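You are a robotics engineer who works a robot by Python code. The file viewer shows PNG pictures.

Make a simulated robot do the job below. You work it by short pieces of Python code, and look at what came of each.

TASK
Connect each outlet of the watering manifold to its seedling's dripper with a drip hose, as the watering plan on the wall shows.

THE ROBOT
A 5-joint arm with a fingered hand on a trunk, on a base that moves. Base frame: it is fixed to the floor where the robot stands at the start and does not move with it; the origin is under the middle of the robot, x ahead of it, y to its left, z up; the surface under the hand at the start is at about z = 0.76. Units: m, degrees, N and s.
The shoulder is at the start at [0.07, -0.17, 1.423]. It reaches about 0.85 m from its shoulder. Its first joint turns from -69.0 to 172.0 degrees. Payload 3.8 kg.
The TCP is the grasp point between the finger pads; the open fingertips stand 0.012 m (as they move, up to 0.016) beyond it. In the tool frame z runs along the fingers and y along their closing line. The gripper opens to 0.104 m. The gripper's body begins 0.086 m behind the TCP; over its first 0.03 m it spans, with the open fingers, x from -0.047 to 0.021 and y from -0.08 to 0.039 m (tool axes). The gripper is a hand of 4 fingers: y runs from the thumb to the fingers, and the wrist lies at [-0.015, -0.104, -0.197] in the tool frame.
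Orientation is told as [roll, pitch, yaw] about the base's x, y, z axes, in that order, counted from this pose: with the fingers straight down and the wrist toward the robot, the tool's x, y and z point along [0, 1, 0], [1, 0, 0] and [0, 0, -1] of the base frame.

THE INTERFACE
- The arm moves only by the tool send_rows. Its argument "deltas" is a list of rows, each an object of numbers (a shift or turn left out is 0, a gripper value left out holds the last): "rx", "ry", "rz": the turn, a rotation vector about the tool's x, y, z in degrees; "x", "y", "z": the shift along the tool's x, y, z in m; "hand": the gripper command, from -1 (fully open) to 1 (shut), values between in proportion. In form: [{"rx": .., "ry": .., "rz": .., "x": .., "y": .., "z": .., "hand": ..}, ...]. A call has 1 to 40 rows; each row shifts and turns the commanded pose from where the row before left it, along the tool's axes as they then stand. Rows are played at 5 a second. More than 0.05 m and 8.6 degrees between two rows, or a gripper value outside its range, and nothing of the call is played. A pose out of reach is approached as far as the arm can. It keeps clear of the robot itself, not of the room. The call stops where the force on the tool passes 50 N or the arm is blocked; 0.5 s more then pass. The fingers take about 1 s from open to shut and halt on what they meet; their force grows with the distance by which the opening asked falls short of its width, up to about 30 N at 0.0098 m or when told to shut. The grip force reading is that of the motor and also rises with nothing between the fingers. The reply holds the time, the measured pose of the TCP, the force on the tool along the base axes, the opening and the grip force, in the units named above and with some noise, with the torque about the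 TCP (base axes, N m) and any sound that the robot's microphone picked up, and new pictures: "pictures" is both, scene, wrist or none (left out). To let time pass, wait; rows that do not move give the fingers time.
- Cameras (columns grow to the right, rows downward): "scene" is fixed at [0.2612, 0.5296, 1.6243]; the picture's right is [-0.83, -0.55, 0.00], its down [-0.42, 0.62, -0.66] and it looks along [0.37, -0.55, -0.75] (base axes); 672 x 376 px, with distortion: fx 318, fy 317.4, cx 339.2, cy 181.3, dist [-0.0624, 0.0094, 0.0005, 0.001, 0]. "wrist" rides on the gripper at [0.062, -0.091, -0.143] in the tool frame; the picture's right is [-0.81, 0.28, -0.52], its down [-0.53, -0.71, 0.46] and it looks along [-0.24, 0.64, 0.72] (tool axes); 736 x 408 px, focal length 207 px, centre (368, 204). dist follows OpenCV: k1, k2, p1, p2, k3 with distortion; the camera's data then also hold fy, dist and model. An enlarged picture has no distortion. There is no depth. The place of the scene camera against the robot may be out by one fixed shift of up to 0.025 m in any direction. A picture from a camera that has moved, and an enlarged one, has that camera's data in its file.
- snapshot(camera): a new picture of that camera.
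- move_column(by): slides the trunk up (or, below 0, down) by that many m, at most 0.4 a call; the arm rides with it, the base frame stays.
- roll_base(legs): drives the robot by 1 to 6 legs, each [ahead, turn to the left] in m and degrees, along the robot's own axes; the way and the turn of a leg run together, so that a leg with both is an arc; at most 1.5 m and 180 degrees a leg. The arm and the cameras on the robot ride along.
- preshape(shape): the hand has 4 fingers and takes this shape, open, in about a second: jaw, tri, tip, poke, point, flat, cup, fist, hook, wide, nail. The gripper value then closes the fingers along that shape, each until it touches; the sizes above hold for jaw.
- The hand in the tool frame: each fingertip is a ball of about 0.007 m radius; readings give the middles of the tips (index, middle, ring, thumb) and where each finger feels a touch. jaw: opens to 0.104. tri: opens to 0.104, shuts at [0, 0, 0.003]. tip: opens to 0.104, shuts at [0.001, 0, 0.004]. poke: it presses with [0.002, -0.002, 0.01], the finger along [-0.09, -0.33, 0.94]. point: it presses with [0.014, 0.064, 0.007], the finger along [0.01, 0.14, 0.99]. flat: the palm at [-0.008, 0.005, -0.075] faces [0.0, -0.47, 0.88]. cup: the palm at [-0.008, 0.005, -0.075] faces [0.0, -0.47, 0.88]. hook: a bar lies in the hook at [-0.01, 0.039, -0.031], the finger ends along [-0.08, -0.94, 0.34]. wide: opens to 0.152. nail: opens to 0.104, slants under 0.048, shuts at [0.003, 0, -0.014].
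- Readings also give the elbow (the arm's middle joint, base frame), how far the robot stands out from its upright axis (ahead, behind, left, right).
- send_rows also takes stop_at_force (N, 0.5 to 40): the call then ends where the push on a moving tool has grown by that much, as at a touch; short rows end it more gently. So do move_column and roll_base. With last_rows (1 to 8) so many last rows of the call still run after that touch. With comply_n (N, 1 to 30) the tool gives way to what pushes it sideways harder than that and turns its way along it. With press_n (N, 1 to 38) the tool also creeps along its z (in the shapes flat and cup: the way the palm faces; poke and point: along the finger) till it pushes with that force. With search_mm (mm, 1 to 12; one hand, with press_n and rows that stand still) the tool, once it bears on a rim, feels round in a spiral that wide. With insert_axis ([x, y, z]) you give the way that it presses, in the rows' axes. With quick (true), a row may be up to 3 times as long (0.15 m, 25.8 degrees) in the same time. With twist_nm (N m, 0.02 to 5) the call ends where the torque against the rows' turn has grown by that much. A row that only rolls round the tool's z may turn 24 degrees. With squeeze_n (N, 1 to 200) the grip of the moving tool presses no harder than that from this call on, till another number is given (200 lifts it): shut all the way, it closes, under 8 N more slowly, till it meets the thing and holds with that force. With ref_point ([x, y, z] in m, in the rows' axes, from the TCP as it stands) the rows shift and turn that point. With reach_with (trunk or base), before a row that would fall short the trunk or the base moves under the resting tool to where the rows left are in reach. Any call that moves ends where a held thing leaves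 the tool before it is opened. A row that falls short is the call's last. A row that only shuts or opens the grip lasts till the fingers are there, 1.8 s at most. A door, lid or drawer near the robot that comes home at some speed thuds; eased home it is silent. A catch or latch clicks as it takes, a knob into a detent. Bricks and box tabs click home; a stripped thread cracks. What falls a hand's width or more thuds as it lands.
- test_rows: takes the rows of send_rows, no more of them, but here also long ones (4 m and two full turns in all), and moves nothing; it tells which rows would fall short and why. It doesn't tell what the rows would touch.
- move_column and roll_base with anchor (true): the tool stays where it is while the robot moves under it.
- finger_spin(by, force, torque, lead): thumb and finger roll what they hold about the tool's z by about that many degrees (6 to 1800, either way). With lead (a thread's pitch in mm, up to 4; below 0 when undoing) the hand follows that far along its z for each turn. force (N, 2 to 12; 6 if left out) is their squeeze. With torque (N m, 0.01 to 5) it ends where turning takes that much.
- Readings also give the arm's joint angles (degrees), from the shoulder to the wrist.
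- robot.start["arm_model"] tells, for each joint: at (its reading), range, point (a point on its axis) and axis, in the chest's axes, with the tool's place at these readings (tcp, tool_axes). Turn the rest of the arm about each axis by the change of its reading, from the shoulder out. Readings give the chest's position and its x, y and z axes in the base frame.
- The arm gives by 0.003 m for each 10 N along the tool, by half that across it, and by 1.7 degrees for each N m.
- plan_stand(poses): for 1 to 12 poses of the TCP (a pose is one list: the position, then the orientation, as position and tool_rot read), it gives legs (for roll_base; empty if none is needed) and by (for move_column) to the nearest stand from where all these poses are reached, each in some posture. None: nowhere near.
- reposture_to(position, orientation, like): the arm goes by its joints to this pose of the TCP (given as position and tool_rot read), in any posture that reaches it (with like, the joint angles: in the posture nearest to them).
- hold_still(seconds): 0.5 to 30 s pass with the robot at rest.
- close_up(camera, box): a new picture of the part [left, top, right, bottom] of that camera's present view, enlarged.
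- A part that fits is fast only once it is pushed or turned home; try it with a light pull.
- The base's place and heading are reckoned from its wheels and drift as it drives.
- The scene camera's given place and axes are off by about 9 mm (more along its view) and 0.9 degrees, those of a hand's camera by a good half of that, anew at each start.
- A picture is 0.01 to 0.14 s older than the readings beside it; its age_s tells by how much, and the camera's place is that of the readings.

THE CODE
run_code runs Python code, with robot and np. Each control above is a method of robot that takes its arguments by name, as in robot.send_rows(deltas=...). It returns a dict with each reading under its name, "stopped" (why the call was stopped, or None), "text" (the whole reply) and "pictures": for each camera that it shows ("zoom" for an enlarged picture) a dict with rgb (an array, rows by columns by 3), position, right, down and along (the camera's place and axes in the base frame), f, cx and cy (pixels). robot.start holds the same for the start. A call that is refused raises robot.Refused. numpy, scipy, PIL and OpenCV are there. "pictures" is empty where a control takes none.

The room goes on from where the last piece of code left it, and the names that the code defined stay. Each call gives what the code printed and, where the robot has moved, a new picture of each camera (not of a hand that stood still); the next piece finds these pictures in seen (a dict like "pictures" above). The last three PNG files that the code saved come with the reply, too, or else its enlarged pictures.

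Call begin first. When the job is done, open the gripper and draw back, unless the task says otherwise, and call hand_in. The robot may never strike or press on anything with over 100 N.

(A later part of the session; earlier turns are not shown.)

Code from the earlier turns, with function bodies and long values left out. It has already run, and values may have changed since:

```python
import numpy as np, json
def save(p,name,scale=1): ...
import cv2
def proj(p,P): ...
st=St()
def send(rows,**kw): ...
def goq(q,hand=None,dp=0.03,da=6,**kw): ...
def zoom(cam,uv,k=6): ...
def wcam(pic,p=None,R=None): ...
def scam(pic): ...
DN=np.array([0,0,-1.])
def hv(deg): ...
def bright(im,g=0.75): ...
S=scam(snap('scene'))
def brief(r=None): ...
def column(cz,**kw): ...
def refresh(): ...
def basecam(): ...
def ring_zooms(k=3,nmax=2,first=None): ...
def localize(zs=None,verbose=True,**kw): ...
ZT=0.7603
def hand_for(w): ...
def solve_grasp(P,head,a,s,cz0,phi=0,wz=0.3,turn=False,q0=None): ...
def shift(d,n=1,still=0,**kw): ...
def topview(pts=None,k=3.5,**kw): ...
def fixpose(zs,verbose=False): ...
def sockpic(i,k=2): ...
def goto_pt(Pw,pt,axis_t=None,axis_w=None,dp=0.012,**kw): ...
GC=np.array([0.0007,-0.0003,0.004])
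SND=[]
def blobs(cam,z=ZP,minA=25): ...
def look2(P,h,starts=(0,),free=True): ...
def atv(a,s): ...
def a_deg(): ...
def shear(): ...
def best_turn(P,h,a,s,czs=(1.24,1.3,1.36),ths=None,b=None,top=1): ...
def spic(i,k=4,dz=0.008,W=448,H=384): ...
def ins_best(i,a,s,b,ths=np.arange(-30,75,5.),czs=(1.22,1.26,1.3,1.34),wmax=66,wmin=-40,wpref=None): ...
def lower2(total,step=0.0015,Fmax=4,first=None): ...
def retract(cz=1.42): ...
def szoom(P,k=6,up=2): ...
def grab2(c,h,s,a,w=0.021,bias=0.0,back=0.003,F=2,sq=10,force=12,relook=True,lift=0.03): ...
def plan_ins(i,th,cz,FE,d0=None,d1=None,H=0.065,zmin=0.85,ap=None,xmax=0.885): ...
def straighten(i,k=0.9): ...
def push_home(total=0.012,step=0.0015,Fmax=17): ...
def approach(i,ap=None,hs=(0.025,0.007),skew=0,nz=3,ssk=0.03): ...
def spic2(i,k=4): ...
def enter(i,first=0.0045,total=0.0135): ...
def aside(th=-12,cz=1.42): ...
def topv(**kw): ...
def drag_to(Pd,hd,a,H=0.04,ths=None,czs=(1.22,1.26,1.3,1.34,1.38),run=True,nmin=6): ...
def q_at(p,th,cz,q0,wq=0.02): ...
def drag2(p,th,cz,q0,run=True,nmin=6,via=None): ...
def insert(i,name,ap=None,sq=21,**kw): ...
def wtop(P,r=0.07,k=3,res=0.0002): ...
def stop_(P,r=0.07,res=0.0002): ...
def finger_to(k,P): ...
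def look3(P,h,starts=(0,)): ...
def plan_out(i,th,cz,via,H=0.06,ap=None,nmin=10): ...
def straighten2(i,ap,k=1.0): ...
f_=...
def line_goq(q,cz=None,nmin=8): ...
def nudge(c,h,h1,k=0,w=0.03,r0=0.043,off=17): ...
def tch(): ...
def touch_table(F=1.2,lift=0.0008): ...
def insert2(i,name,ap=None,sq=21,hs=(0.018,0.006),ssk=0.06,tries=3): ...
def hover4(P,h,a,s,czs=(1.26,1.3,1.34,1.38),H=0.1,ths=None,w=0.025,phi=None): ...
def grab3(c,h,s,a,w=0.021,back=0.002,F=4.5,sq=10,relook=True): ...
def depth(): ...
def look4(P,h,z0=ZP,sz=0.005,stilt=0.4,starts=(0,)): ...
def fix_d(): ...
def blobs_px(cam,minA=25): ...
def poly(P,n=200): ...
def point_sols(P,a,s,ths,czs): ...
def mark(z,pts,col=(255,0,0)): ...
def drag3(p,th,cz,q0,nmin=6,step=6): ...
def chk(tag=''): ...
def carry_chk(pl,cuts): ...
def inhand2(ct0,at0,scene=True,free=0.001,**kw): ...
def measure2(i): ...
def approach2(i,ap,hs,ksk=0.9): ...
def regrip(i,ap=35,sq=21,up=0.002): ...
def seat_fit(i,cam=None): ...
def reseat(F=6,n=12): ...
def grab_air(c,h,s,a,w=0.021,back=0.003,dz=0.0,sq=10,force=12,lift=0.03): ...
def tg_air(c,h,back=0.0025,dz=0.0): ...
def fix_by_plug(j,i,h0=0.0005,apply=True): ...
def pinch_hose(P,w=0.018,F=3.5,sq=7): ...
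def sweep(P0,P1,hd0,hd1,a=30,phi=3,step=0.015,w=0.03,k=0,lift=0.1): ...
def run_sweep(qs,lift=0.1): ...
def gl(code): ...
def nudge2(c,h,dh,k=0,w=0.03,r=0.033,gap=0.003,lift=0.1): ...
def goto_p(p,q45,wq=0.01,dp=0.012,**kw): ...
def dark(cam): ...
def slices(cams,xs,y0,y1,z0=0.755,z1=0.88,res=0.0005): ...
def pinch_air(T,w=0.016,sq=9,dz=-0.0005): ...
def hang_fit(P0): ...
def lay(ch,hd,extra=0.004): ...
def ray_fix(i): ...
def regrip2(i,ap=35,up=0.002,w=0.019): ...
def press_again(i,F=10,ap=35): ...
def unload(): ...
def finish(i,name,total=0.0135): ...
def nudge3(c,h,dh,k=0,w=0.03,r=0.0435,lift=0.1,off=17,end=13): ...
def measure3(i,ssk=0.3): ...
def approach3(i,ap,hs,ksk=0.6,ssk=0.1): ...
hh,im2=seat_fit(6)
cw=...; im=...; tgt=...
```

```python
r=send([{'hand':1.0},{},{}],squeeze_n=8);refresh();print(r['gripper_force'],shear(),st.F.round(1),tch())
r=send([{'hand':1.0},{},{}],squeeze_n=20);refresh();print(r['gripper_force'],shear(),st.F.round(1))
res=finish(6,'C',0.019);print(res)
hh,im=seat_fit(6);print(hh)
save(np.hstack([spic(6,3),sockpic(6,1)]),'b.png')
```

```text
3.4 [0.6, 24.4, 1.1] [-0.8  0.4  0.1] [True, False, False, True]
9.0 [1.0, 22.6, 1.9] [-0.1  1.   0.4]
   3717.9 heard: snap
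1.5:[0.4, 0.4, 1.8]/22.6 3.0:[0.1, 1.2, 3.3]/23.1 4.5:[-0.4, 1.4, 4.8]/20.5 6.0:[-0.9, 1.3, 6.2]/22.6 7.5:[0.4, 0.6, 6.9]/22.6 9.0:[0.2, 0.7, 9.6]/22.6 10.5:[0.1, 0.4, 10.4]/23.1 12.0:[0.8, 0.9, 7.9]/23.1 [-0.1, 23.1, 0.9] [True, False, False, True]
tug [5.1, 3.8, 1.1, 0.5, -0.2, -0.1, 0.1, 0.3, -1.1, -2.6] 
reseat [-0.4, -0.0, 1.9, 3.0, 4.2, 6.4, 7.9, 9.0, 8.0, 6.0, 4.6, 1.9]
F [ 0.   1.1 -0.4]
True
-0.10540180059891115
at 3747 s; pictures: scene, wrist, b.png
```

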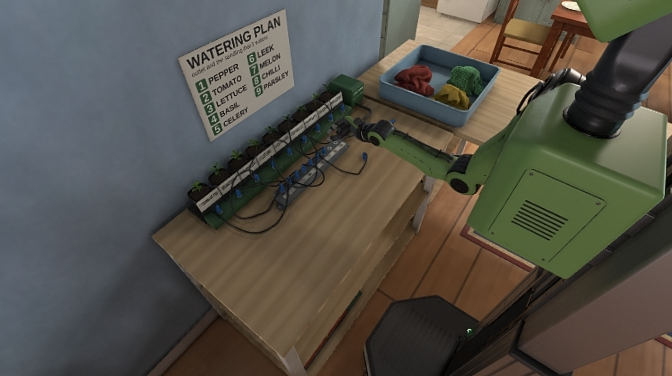

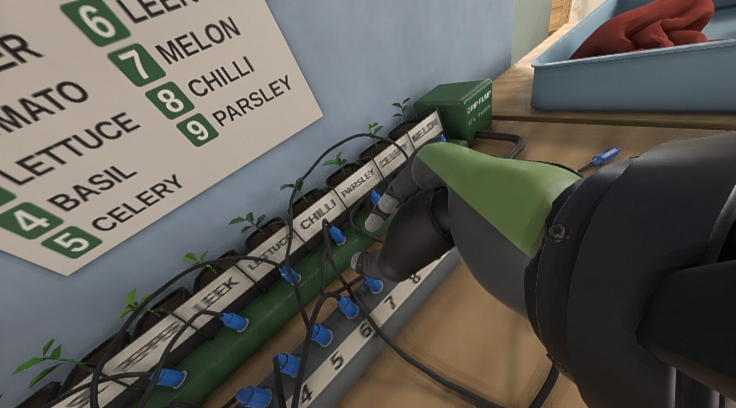

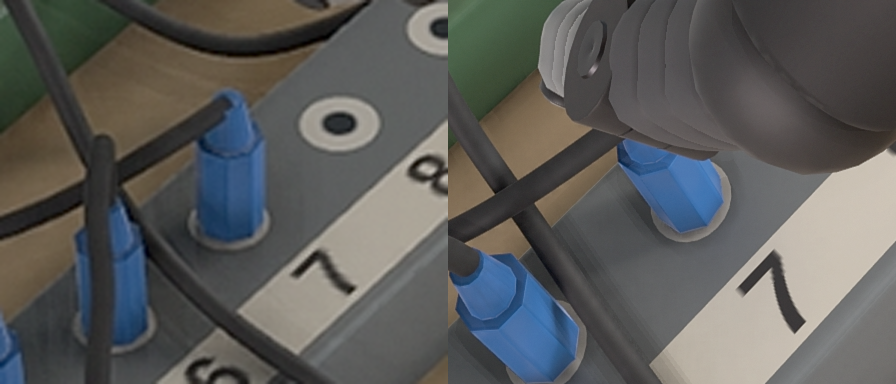

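```python
column(1.44);shift([-0.06,-0.07,0]);refresh();brief()
save(topview(y0=-0.62,y1=0.2,x0=0.45,x1=1.02),'b.png')
save(stop_([0.68,-0.2],r=0.11,res=0.0003),'a.png')
```

```text
t 3750.5 p [ 0.7228 -0.2289  1.0203] q [  5.3  20.4  88.  -30.8  87.3] F [-0.   0.3  0. ] w 0.0235 g 0.0 base [ 0.125  0.108 -3.028] cz 1.440 stop None
at 3751 s; pictures: scene, wrist, b.png, a.png
```

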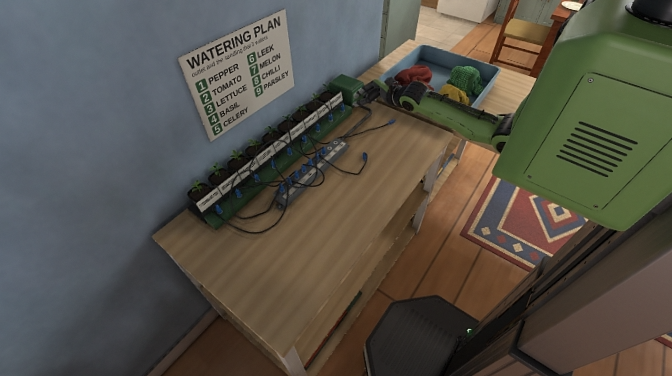

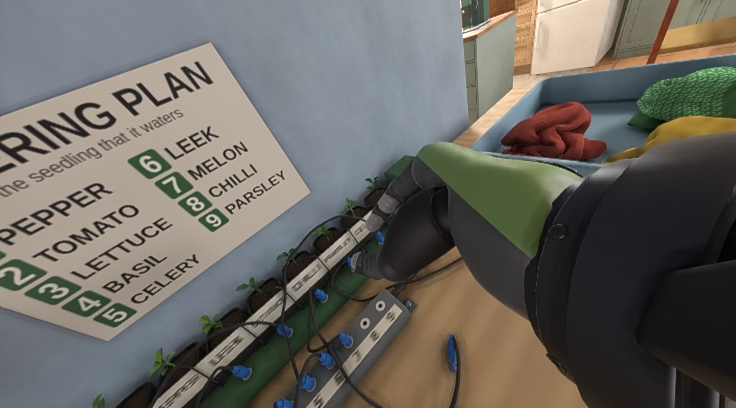

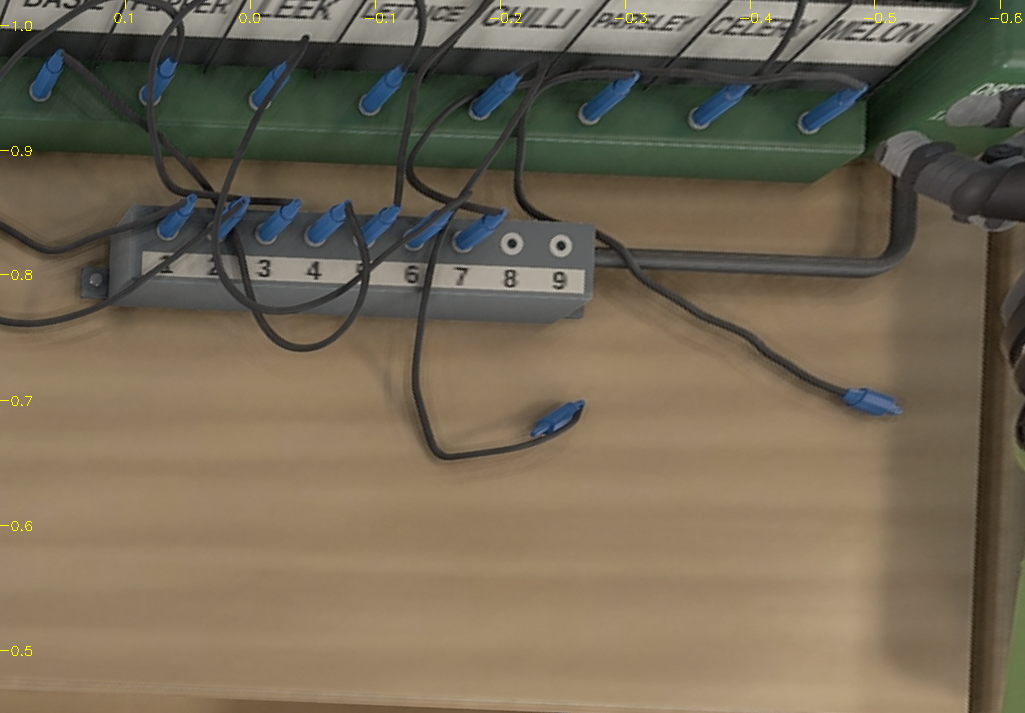

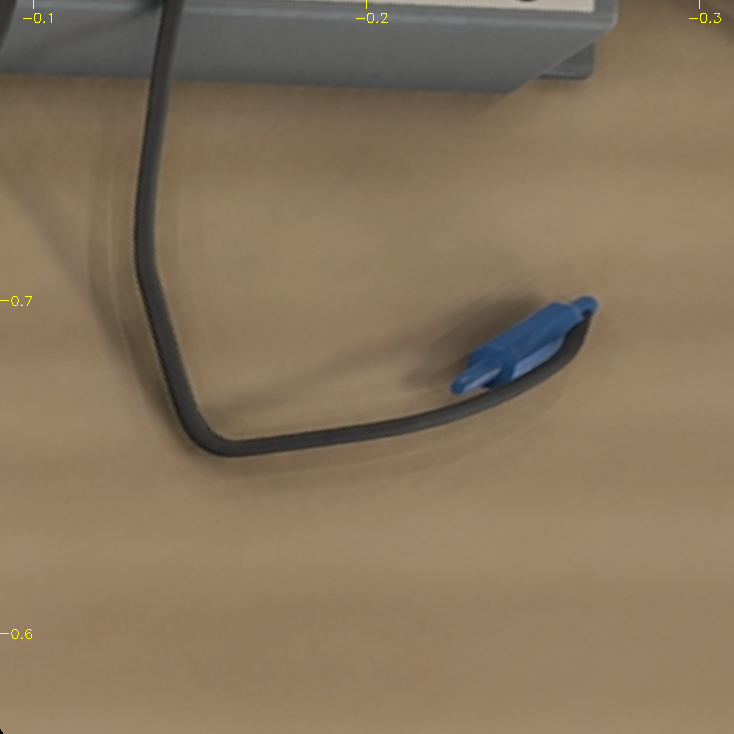

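```python
def slices_y(cams,ys,x0,x1,z0=0.755,z1=0.83,res=0.0004):
    D=[dark(cm) for cm in cams];xs=np.arange(x0,x1,res);zs=np.arange(z1,z0,-res);out={}
    for y in ys:
        X,Z=np.meshgrid(xs,zs);Pw=np.stack([X,y+0*X,Z],-1);ch=[]
        for cm,d in zip(cams,D):
            uv=proj(cm,Pw).astype(np.float32)-0.5;ch.append(cv2.remap(d.astype(np.float32),uv[...,0],uv[...,1],cv2.INTER_LINEAR))
        m=np.min(ch,0);n,lab,stt,cen=cv2.connectedComponentsWithStats((m>0.5).astype(np.uint8))
        out[y]=[(round(float(x0+cen[k,0]*res),4),round(float(z1-cen[k,1]*res),4),int(stt[k,4])) for k in range(1,n) if stt[k,4]>25];print('y',y,out[y])
    return out
Pm=np.array([0.67,-0.22,0.78])
zp=wcam(zoom('wrist',proj(basecam(),Pm),3))
for hd in (-70,-80):
  for a_ in (15,25,33):
    o=best_turn(Pm[:2],hd,a_,-1,czs=(1.3,1.34,1.38),ths=np.arange(-25,35,3.));print(hd,a_,f_(o) if o else None,o[0][3] if o else '')
hover4(Pm[:2],-75,25,-1,czs=(1.34,1.36),H=0.12,ths=np.arange(-10,25,3.))
localize(ring_zooms(k=2.5,nmax=3));brief()
zw=wcam(zoom('wrist',proj(basecam(),Pm),3));zs_=scam(zoom('scene',proj(S,Pm),6))
_=slices_y([zs_,zw],(-0.18,-0.19,-0.20,-0.21,-0.22,-0.23,-0.24),0.63,0.70);save(bright(zw['rgb']),'a.png')
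```

```text
-70 15 19.3 th-25 cz1.30 [26, -9, 60, -48, -36] -83
-70 25 0.9 th29 cz1.38 [-20, 41, 72, -23, 25] -70
-70 33 0.2 th-4 cz1.34 [10, 10, 72, -35, -34] -69
-80 15 2.6 th-25 cz1.30 [26, -9, 60, -48, -36] -83
-80 25 0.3 th5 cz1.34 [5, 20, 76, -42, -9] -79
-80 33 11.4 th5 cz1.30 [1, 21, 86, -44, -18] -70
0.3 th-10 cz1.36 [17, 4, 61, -35, -32]
[ 18.   4.  60. -35. -33.] 1.36 {'pos': 0.0, 'phi': 0.5, 'skew': 0.1, 'a': 25.1, 'turn': -0.0}
loc rings [7, 8] d(mm) [-1.1  1.1 -0.1] deg [-0.    0.    0.05] res 0.18 Twb [ 0.0003  0.0053 -2.0675]
t 3764.1 p [ 0.6687 -0.2186  0.8936] q [ 17.7   4.1  60.4 -35.3 -32.7] F [-0.1  0.3 -0.1] w 0.0235 g 0.2 base [  0.123   0.109 -10.057] cz 1.479 stop None
y -0.18 [(0.652, 0.7797, 1295)]
y -0.19 [(0.654, 0.779, 1196)]
y -0.2 [(0.6563, 0.7785, 1063)]
y -0.21 [(0.6585, 0.7868, 1287)]
y -0.22 [(0.6665, 0.8099, 104), (0.6634, 0.7782, 1072)]
y -0.23 [(0.6688, 0.7737, 1007), (0.6846, 0.7667, 205), (0.682, 0.7585, 31)]
y -0.24 [(0.673, 0.7764, 636), (0.693, 0.7647, 371)]
at 3764 s; pictures: scene, wrist, a.png
```

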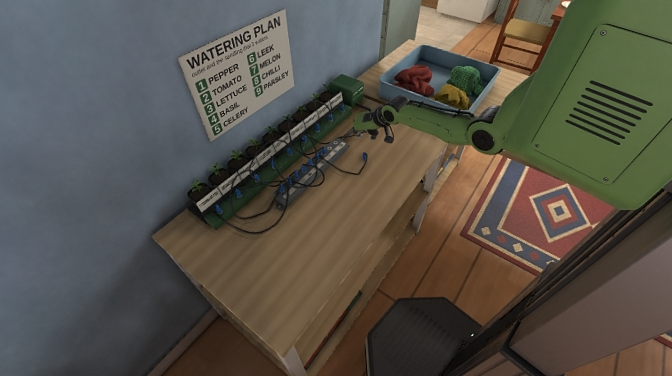

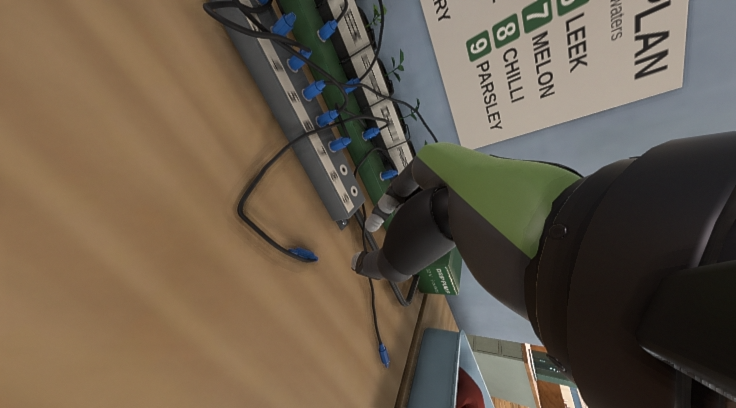

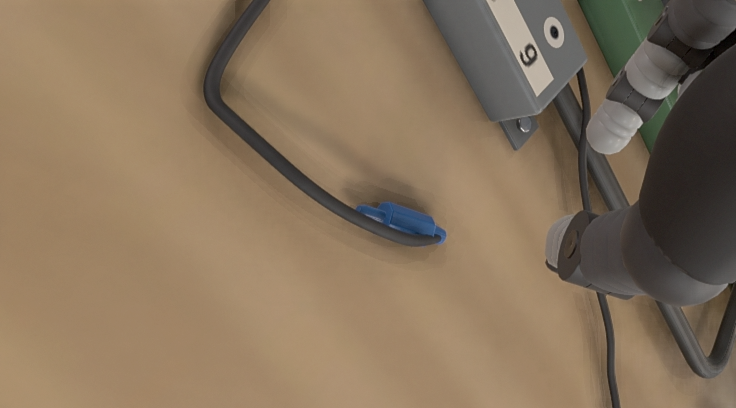

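```python
q_h=st.q.copy()
shift([0.10,-0.06,0.03]);refresh();fixpose(ring_zooms(k=2.5,nmax=3),True)
zw2=wcam(zoom('wrist',proj(basecam(),Pm),2.5))
_=slices_y([zs_,zw,zw2],(-0.18,-0.19,-0.20,-0.21,-0.22,-0.23,-0.24),0.63,0.70);save(bright(zw2['rgb']),'a.png')
goq(q_h);refresh()
```

```text
fix [7, 8] [ 0.8 -0.4  0.3] [-0.   -0.01  0.01] res 0.16
y -0.18 []
y -0.19 [(0.6546, 0.7773, 444)]
y -0.2 [(0.656, 0.7794, 508)]
y -0.21 [(0.6572, 0.8103, 295), (0.6586, 0.7806, 561)]
y -0.22 [(0.6623, 0.7808, 653)]
y -0.23 [(0.6671, 0.779, 654), (0.6845, 0.7694, 57), (0.6725, 0.7627, 36)]
y -0.24 [(0.673, 0.7767, 585), (0.6911, 0.7699, 72)]
at 3768 s; pictures: scene, wrist, a.png
```

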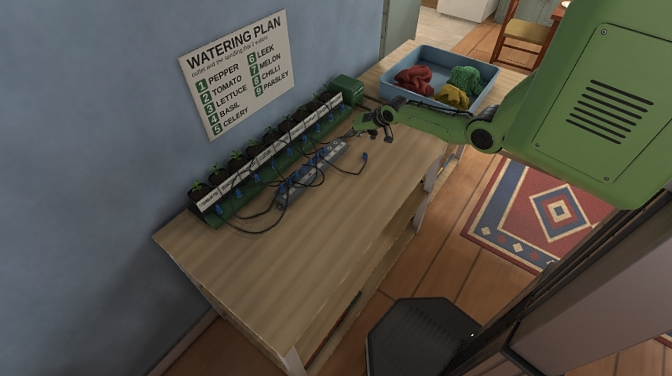

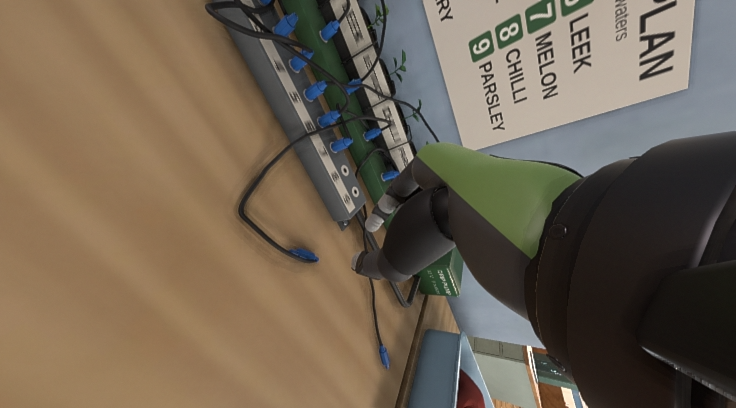

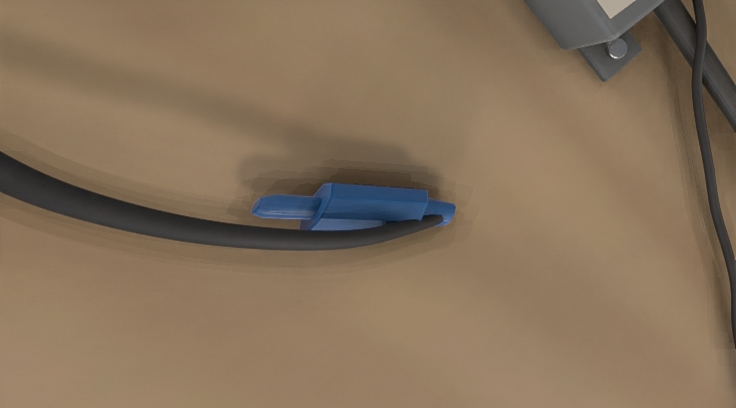

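```python
shift([-0.09,-0.01,0.0]);refresh();fixpose(ring_zooms(k=2.5,nmax=3),True)
zw3=wcam(zoom('wrist',proj(basecam(),Pm),3))
_=slices_y([zs_,zw2,zw3],(-0.18,-0.19,-0.20,-0.21,-0.22,-0.23,-0.24),0.63,0.70)
_=slices_y([zw,zw3],(-0.19,-0.20,-0.21,-0.22,-0.23),0.63,0.70);save(bright(zw3['rgb']),'a.png')
goq(q_h);refresh()
```

```text
fix [7, 8] [ 0.5  0.5 -0.1] [-0.    0.01  0.02] res 0.20
y -0.18 []
y -0.19 [(0.6543, 0.7799, 216)]
y -0.2 [(0.6556, 0.7821, 261)]
y -0.21 [(0.6583, 0.7855, 407)]
y -0.22 [(0.6619, 0.788, 635)]
y -0.23 [(0.6674, 0.7932, 110), (0.6666, 0.7831, 268), (0.6845, 0.7694, 57), (0.6678, 0.7686, 228)]
y -0.24 [(0.6728, 0.7806, 258), (0.6729, 0.7638, 231), (0.6912, 0.768, 34), (0.692, 0.7577, 31)]
y -0.19 [(0.6531, 0.7817, 531)]
y -0.2 [(0.6546, 0.7835, 516)]
y -0.21 [(0.6547, 0.7914, 896)]
y -0.22 [(0.6613, 0.7886, 1141)]
y -0.23 [(0.6621, 0.7996, 94), (0.6661, 0.7835, 518), (0.6834, 0.7678, 396), (0.6717, 0.7645, 349)]
at 3772 s; pictures: scene, wrist, a.png
```

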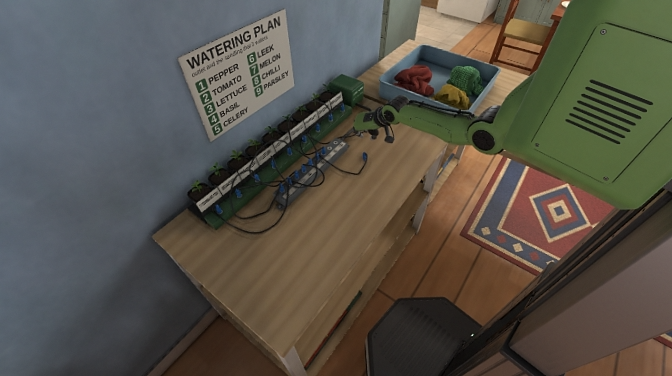

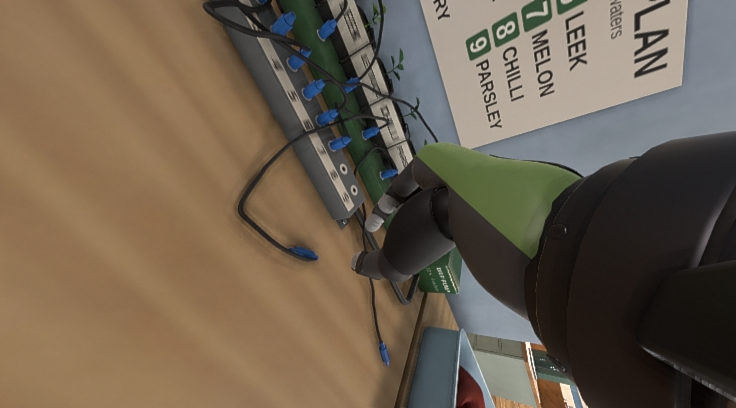

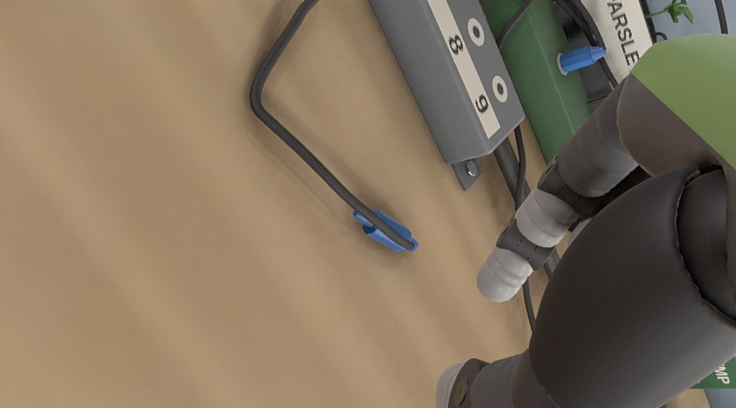

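```python
T=np.array([0.6553,-0.202,0.7825])
q,cz,e=solve_grasp(T,-79,22,-1,1.372,phi=0.3,q0=st.q);print(q.round(),round(cz,3),{k:round(float(v),1) for k,v in e.items()});goq(q);refresh()
im=pinch_air(T,w=0.016)
column(st.cp[2]+0.02);refresh();print(shear(),tch())
if 12<shear()[1]<18 and abs(shear()[0])<4:
    column(st.cp[2]+0.05);refresh();print(shear(),st.p)
save(np.vstack([im,bright(wcam(zoom('wrist',proj(basecam(),st.p+[0.02,-0.04,-0.04]),2.5))['rgb'])]),'a.png')
```

```text
[ 15.   3.  65. -39. -27.] 1.372 {'pos': 0.0, 'phi': 0.3, 'skew': -0.7, 'a': 20.7, 'turn': 0.0}
fixpose: few rings 1
[ 1.1  1.9 22.9]
fixpose: few rings 1
fixpose: few rings 0
[-1.2 -1.1 -2. ] [0.3 0.1 0.5] [False, False, False, False]
closed 8.7 [0.2, 13.8, 0.5] [False, False, False, False]
[0.2, 13.8, 0.5] [False, False, False, False]
[0.2, 13.8, 0.5] [ 0.6558 -0.2015  0.8562]
at 3788 s; pictures: scene, wrist, a.png
```

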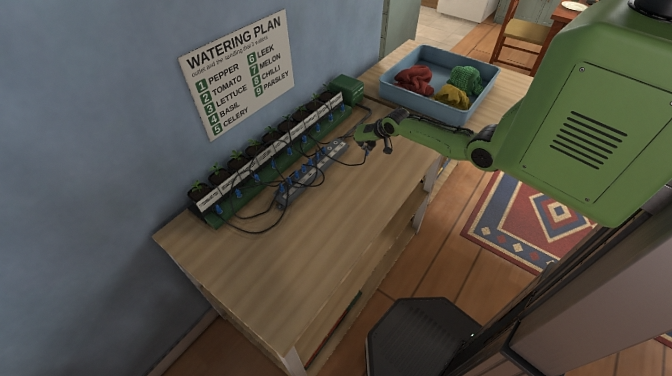

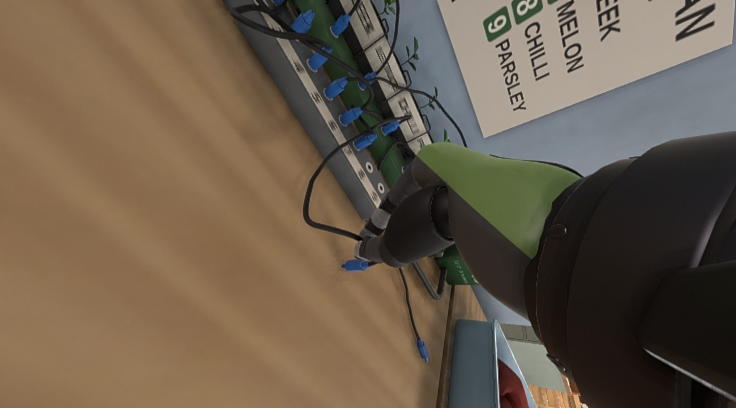

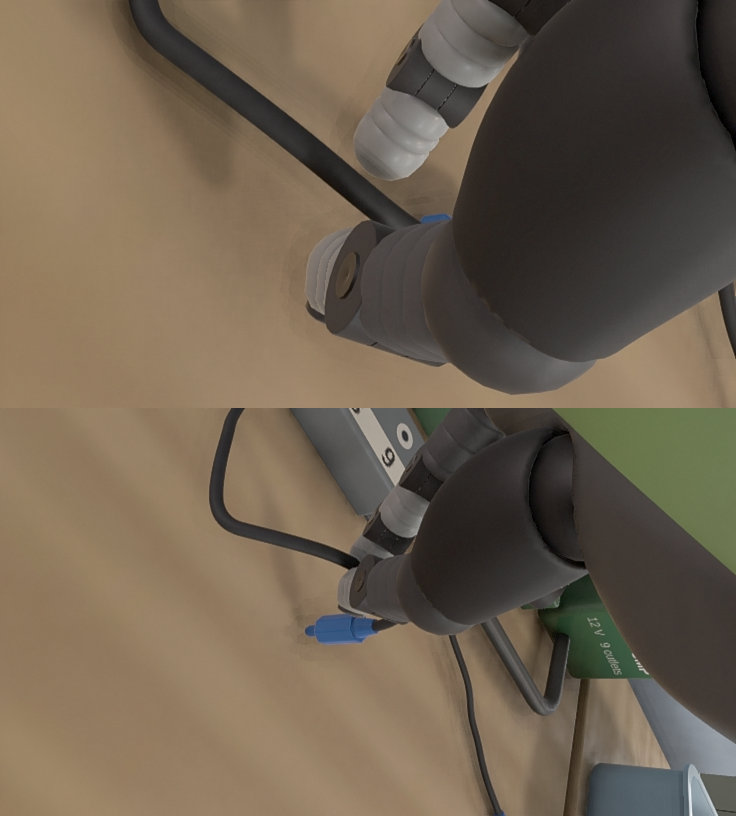

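```python
column(st.cp[2]+0.015);shift([-0.01,-0.03,0],n=3);refresh();print(shear(),st.F.round(1))
ch,im=hang_fit(st.p+[0.02,-0.05,-0.07]);print(ch-st.p);save(im,'a.png')
```

```text
[0.2, 13.8, 0.5] [ 0.4 -0.3 -0.3]
centre [ 2.2868 -2.0356 -1.3925] res mm [-3.3 -0.  -0.  -0.7]
[ 1.6401 -1.8046 -2.2637]
at 3791 s; pictures: scene, wrist, a.png
```

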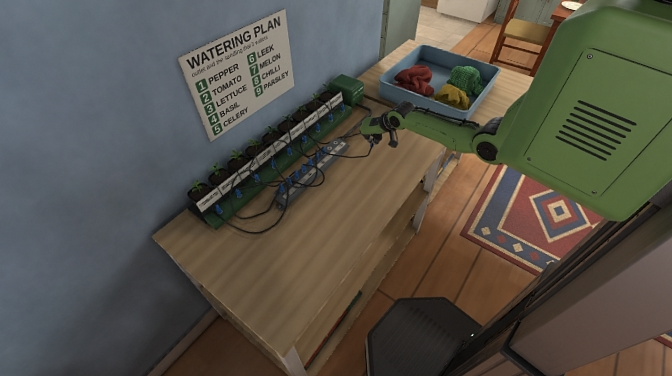

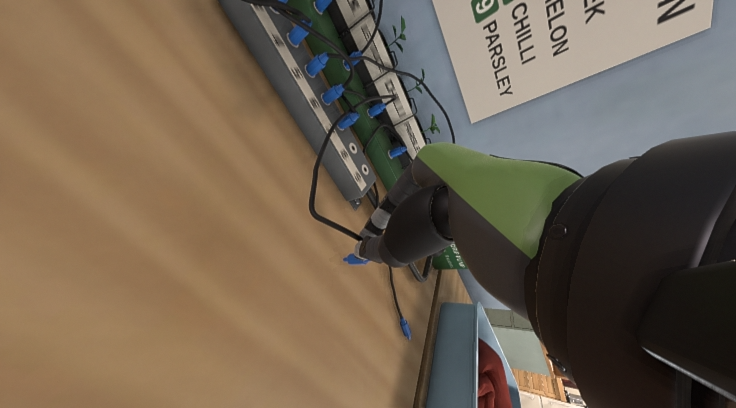

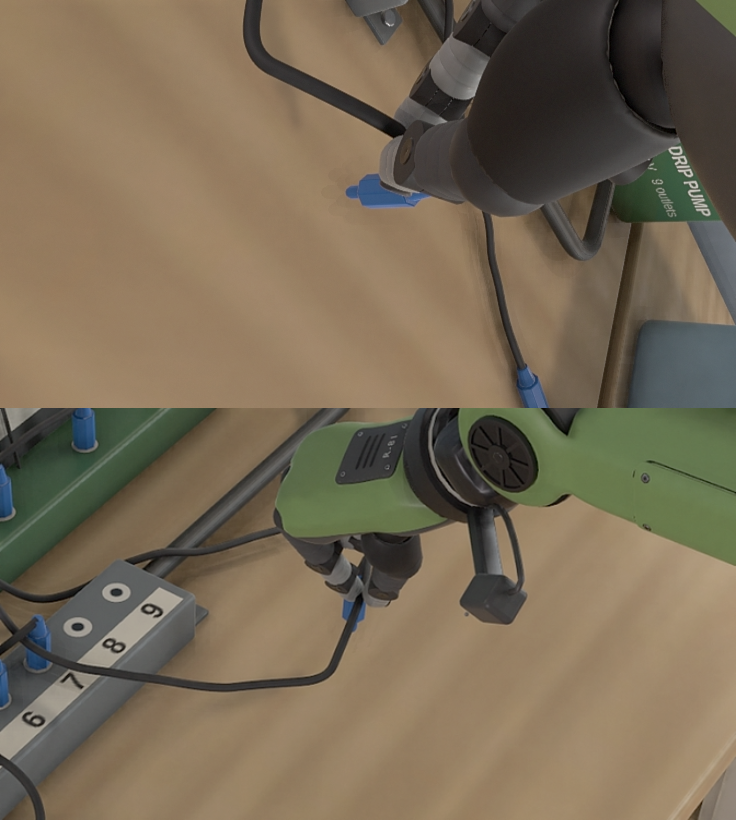

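```python
def lay2(drop,hd,L=0.055,H=0.045):
    column(st.cp[2]-drop);prev=np.zeros(3);dr=-hv(hd)
    for t in (20,40,60,75,88):
        t=np.radians(t);p=dr*L*np.sin(t)+np.array([0,0,-H*(1-np.cos(t))-0.004*np.sin(t)]);shift(p-prev,n=2);prev=p
    refresh();print(st.p.round(3),st.F.round(1),shear())
lay2(0.015,-68)
Pm=np.array([0.66,-0.25,0.77])
save(np.vstack([bright(wcam(zoom('wrist',proj(basecam(),Pm),2.5))['rgb']),cv2.resize(bright(scam(zoom('scene',proj(S,Pm),6))['rgb']),(736,412))]),'a.png')
```

```text
[ 0.626 -0.181  0.808] [ 0.1 -0.1 -0.1] [0.2, 13.8, 0.5]
at 3796 s; pictures: scene, wrist, a.png
```

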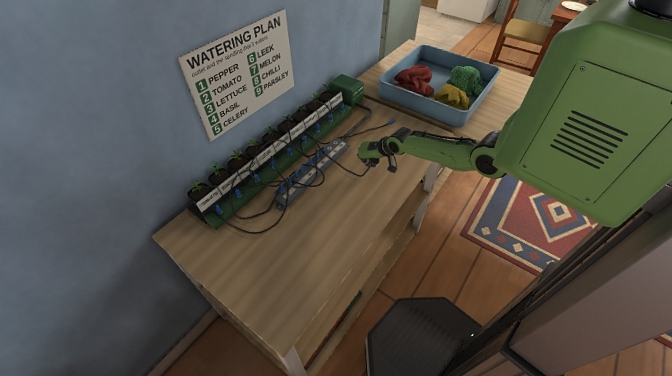

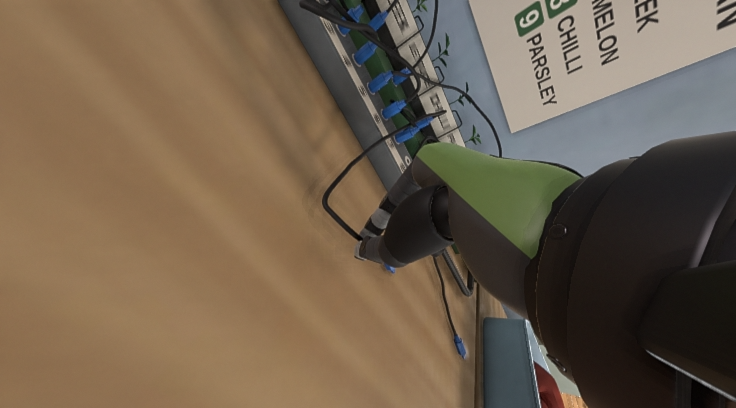

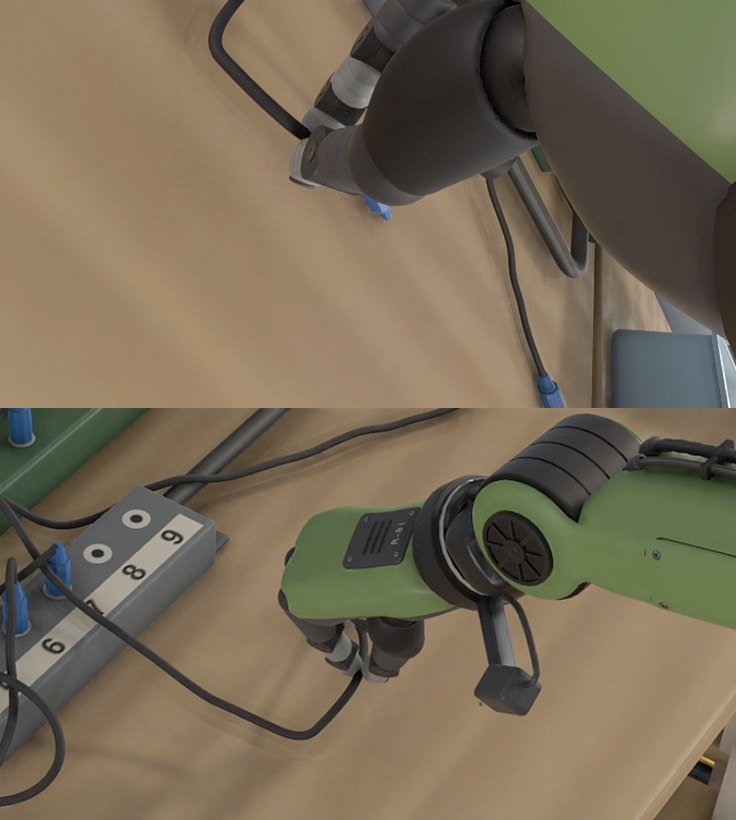

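```python
shift([-0.003,0.008,-0.02],n=2);refresh();print(st.p.round(3),st.F.round(1))
send([{'hand':hand_for(0.022)},{},{}]);column(1.485);refresh();shift([-0.03,0.0,0.0]);refresh()
z=scam(zoom('scene',proj(S,np.array([0.65,-0.25,0.76])),6));print(blobs(z))
z=wcam(zoom('wrist',proj(basecam(),np.array([0.65,-0.25,0.76])),3));print(blobs(z));save(bright(z['rgb']),'a.png')
```

```text
[ 0.622 -0.173  0.79 ] [ 0.2 -0.   0. ]
[([0.931, -0.274], 250), ([0.837, -0.186], 568), ([0.83, -0.166], 69), ([0.833, -0.142], 441)]
[([0.665, -0.24], 195), ([0.701, -0.484], 414)]
at 3802 s; pictures: scene, wrist, a.png
```

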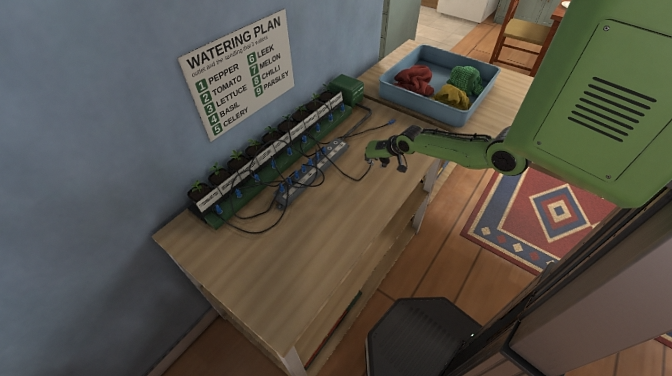

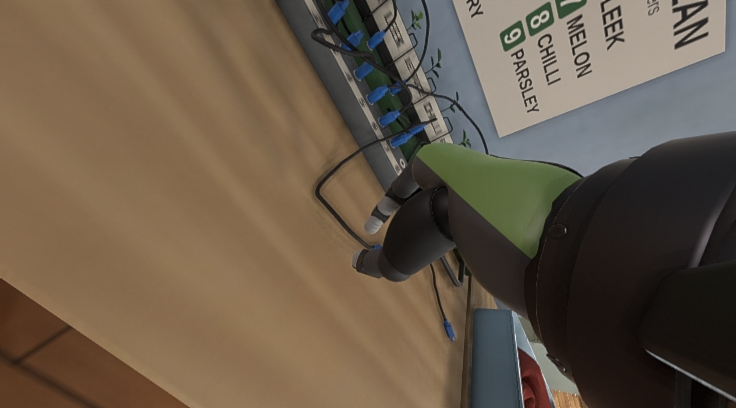

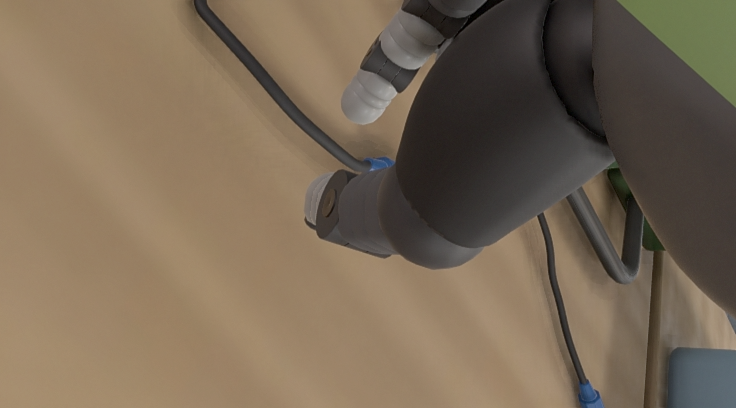

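```python
shift([0.075,-0.095,0.0]);refresh();localize(ring_zooms(k=2.5,nmax=3))
z=scam(zoom('scene',proj(S,np.array([0.66,-0.25,0.76])),6));bl=blobs(z);print(bl)
Pn=min([np.array(b_[0]) for b_ in bl],key=lambda p:np.linalg.norm(p-[0.67,-0.25]))
c,h=look2(Pn,-70,starts=(0,-30,30));save(st.pz,'a.png')
for a_ in (32,36):
    o=best_turn(c[:2],h,a_,-1,czs=(1.26,1.3,1.34,1.38),ths=np.arange(-45,50,3.));print(a_,f_(o) if o else None,o[0][3] if o else '')
```

```text
loc rings [7, 8] d(mm) [ 0.3 -1.1 -0. ] deg [-0.    0.    0.02] res 0.04 Twb [ 0.0005  0.004  -2.0474]
[([0.934, -0.276], 442), ([0.837, -0.186], 568), ([0.83, -0.166], 69), ([0.67, -0.253], 717), ([0.834, -0.142], 439), ([0.841, -0.137], 104)]
plug [ 0.6707 -0.2539  0.7649] head -61.8 pitch 0.0 inl 0.88
32 1.0 th24 cz1.38 [-15, 38, 67, -16, 9] -63
36 0.6 th18 cz1.38 [-8, 33, 67, -17, -6] -61
at 3804 s; pictures: scene, wrist, a.png
```

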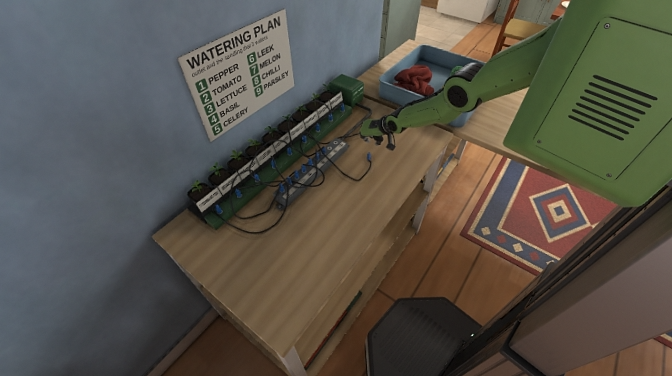

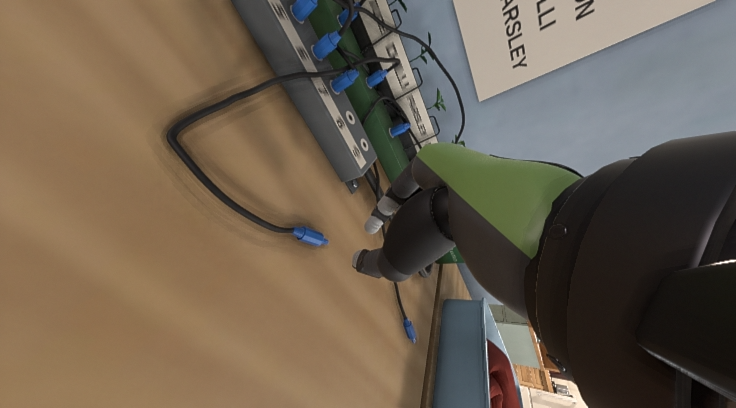

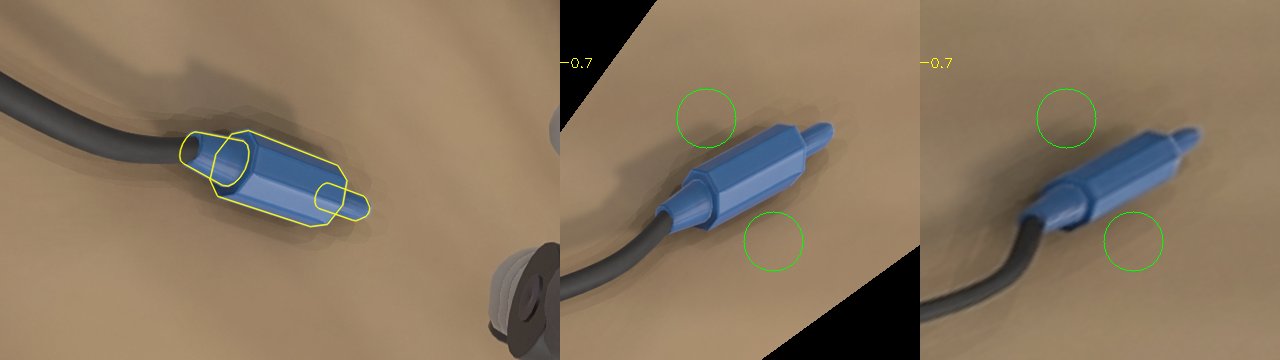

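```python
hover4(c[:2],h,37,-1,czs=(1.34,1.36,1.38),H=0.1,ths=np.arange(4,24,2.))
localize(ring_zooms(k=2.5,nmax=3));brief()
c,h=look3(c,h);save(st.pz,'b.png')
q,cz,e=solve_grasp(np.r_[c[:2],ZT+0.009],h,37,-1,st.cp[2]-0.1,phi=0.0,q0=st.q);print(q.round(),round(cz,3),{k:round(float(v),1) for k,v in e.items()});goq(q);refresh()
im=grab2(c,h,-1,36,w=0.0195,back=0.0025,F=3.4,sq=10,force=11,lift=0.035);print(depth());save(im,'a.png');chk()
print(ins_best(7,35,-1,st.base))
```

```text
0.5 th14 cz1.38 [-4, 29, 66, -18, -13]
[ -4.  29.  66. -18. -14.] 1.38 {'pos': 0.0, 'phi': 0.5, 'skew': 0.2, 'a': 37.4, 'turn': 0.0}
loc rings [7, 8] d(mm) [-0.3  0.5 -0. ] deg [-0.    0.    0.03] res 0.07 Twb [ 0.      0.0042 -2.014 ]
t 3816.2 p [ 0.6701 -0.2529  0.8728] q [ -3.4  28.5  65.  -17.6 -13.7] F [-0.   0.2 -0.1] w 0.0213 g 0.1 base [ 0.123  0.108 13.8  ] cz 1.481 stop None
plug [ 0.6699 -0.2535  0.7659] head -61.4 pitch -0.4 inl 0.71
[ -4.  29.  65. -17. -14.] 1.382 {'pos': 0.0, 'phi': -0.0, 'skew': 0.2, 'a': 37.5, 'turn': 0.0}
relook [-0.8  1.   0.8] -0.5 inl 0.79
down [-0.2 -1.   7.8] [-0.3 -0.   4.2] [True, False, False, True]
closed 10.4 [0.4, 22.6, 2.2] [0.6 0.5 4.5]
force 10.7 shear [0.8, 23.1, 1.1]
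inhand ct [1.9 0.1 5.6] a 39.9 skew 3.1 sh [0. 0. 0.] inl 0.48 out 0.00 [416] dist 23.1 g 11.3
(np.float64(1.1013831062298405), np.float64(2.114382533581666))
inhand ct [1.9 0.1 5.6] a 39.9 skew 2.9 sh [0. 0. 0.] inl 0.49 out 0.00 [401] dist 23.1 g 11.4
 [1.2 2.1] [0.8, 23.1, 1.1]
(0.0, np.float64(0.0), 1.26, 30, array([ 18.,  15.,  70., -27.,  83.]))
at 3832 s; pictures: scene, wrist, b.png, a.png
```

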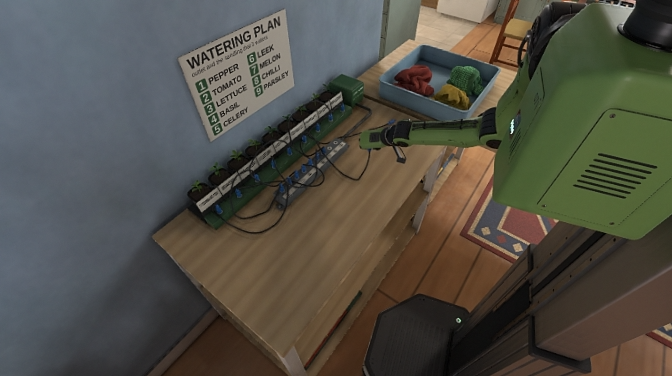

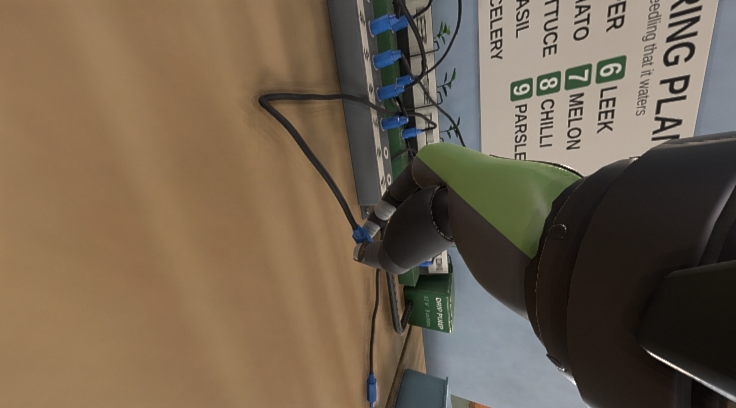

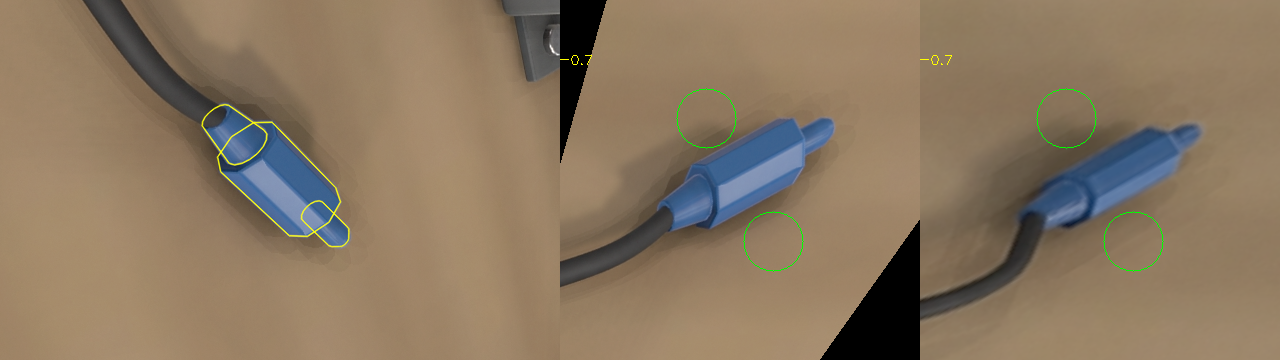

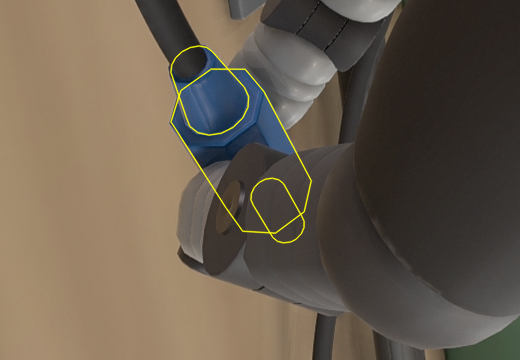

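```python
pl=plan_out(7,6,1.26,[[0.72,-0.24,0.865],[0.77,-0.21,0.885]],ap=36,H=0.065,nmin=12)
ok=carry_chk(pl,[3,6,9])
if ok:
    column(st.cp[2]-0.025,stop_at_force=2.5);im=measure3(7,ssk=0.1)
    corr,im2=ray_fix(7);save(np.hstack([im,cv2.resize(im2,(450,360))]),'a.png')
    save(bright(scam(zoom('scene',proj(S,np.array([0.79,-0.15,0.83])),4.5))['rgb']),'b.png')
```

```text
[ 12.  23.  75. -29.  92.] 31
path [[0.67, -0.25, 0.82], [0.68, -0.25, 0.83], [0.69, -0.25, 0.84], [0.71, -0.24, 0.86], [0.72, -0.24, 0.87], [0.73, -0.23, 0.87], [0.74, -0.23, 0.87], [0.76, -0.22, 0.88], [0.78, -0.2, 0.89], [0.79, -0.19, 0.89], [0.8, -0.19, 0.89]] low 0.809 maxx 0.809 
[[-4.0, 29.0, 67.0, -18.0, -14.0], [-2.0, 31.0, 74.0, -24.0, 16.0], [1.0, 31.0, 78.0, -28.0, 44.0], [7.0, 28.0, 78.0, -30.0, 69.0], [12.0, 23.0, 75.0, -29.0, 92.0]]
inhand ct [0.7 0.2 5.6] a 36.6 skew -0.5 sh [0. 0. 0.] inl 0.44 out 0.00 [440] dist 21.9 g 11.1
k3 [1.3 1.7] [1.6, 21.9, 0.5]
inhand ct [0.7 0.2 5.7] a 36.6 skew -0.2 sh [0. 0. 0.] inl 0.56 out 0.00 [392] dist 21.9 g 11.4
k6 [1.3 1.8] [1.6, 21.9, 0.5]
inhand ct [1.4 1.1 6. ] a 37.8 skew -1.5 sh [0. 0. 0.] inl 0.51 out 0.00 [408] dist 23.4 g 10.6
k9 [0.9 1.8] [-0.5, 23.4, 2.3]
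ct [ 1.  -0.1  5.1] at [-0.78  0.    0.62] sh [-0.2  1.7 -0.1] inl 0.40 [0.1 1.3] [0.7, 21.8, 1.5] g 10.6
  tip-sock [-1.6  0.9 39.3] tilt [2.1 1.1] [-0.2  0.3 -0.1]
du [-1.67  2.02] off px [-3.2  1.9] lam 1.3 [ 0.6 -0.8 -0.9]
at 3866 s; pictures: scene, wrist, a.png, b.png
```

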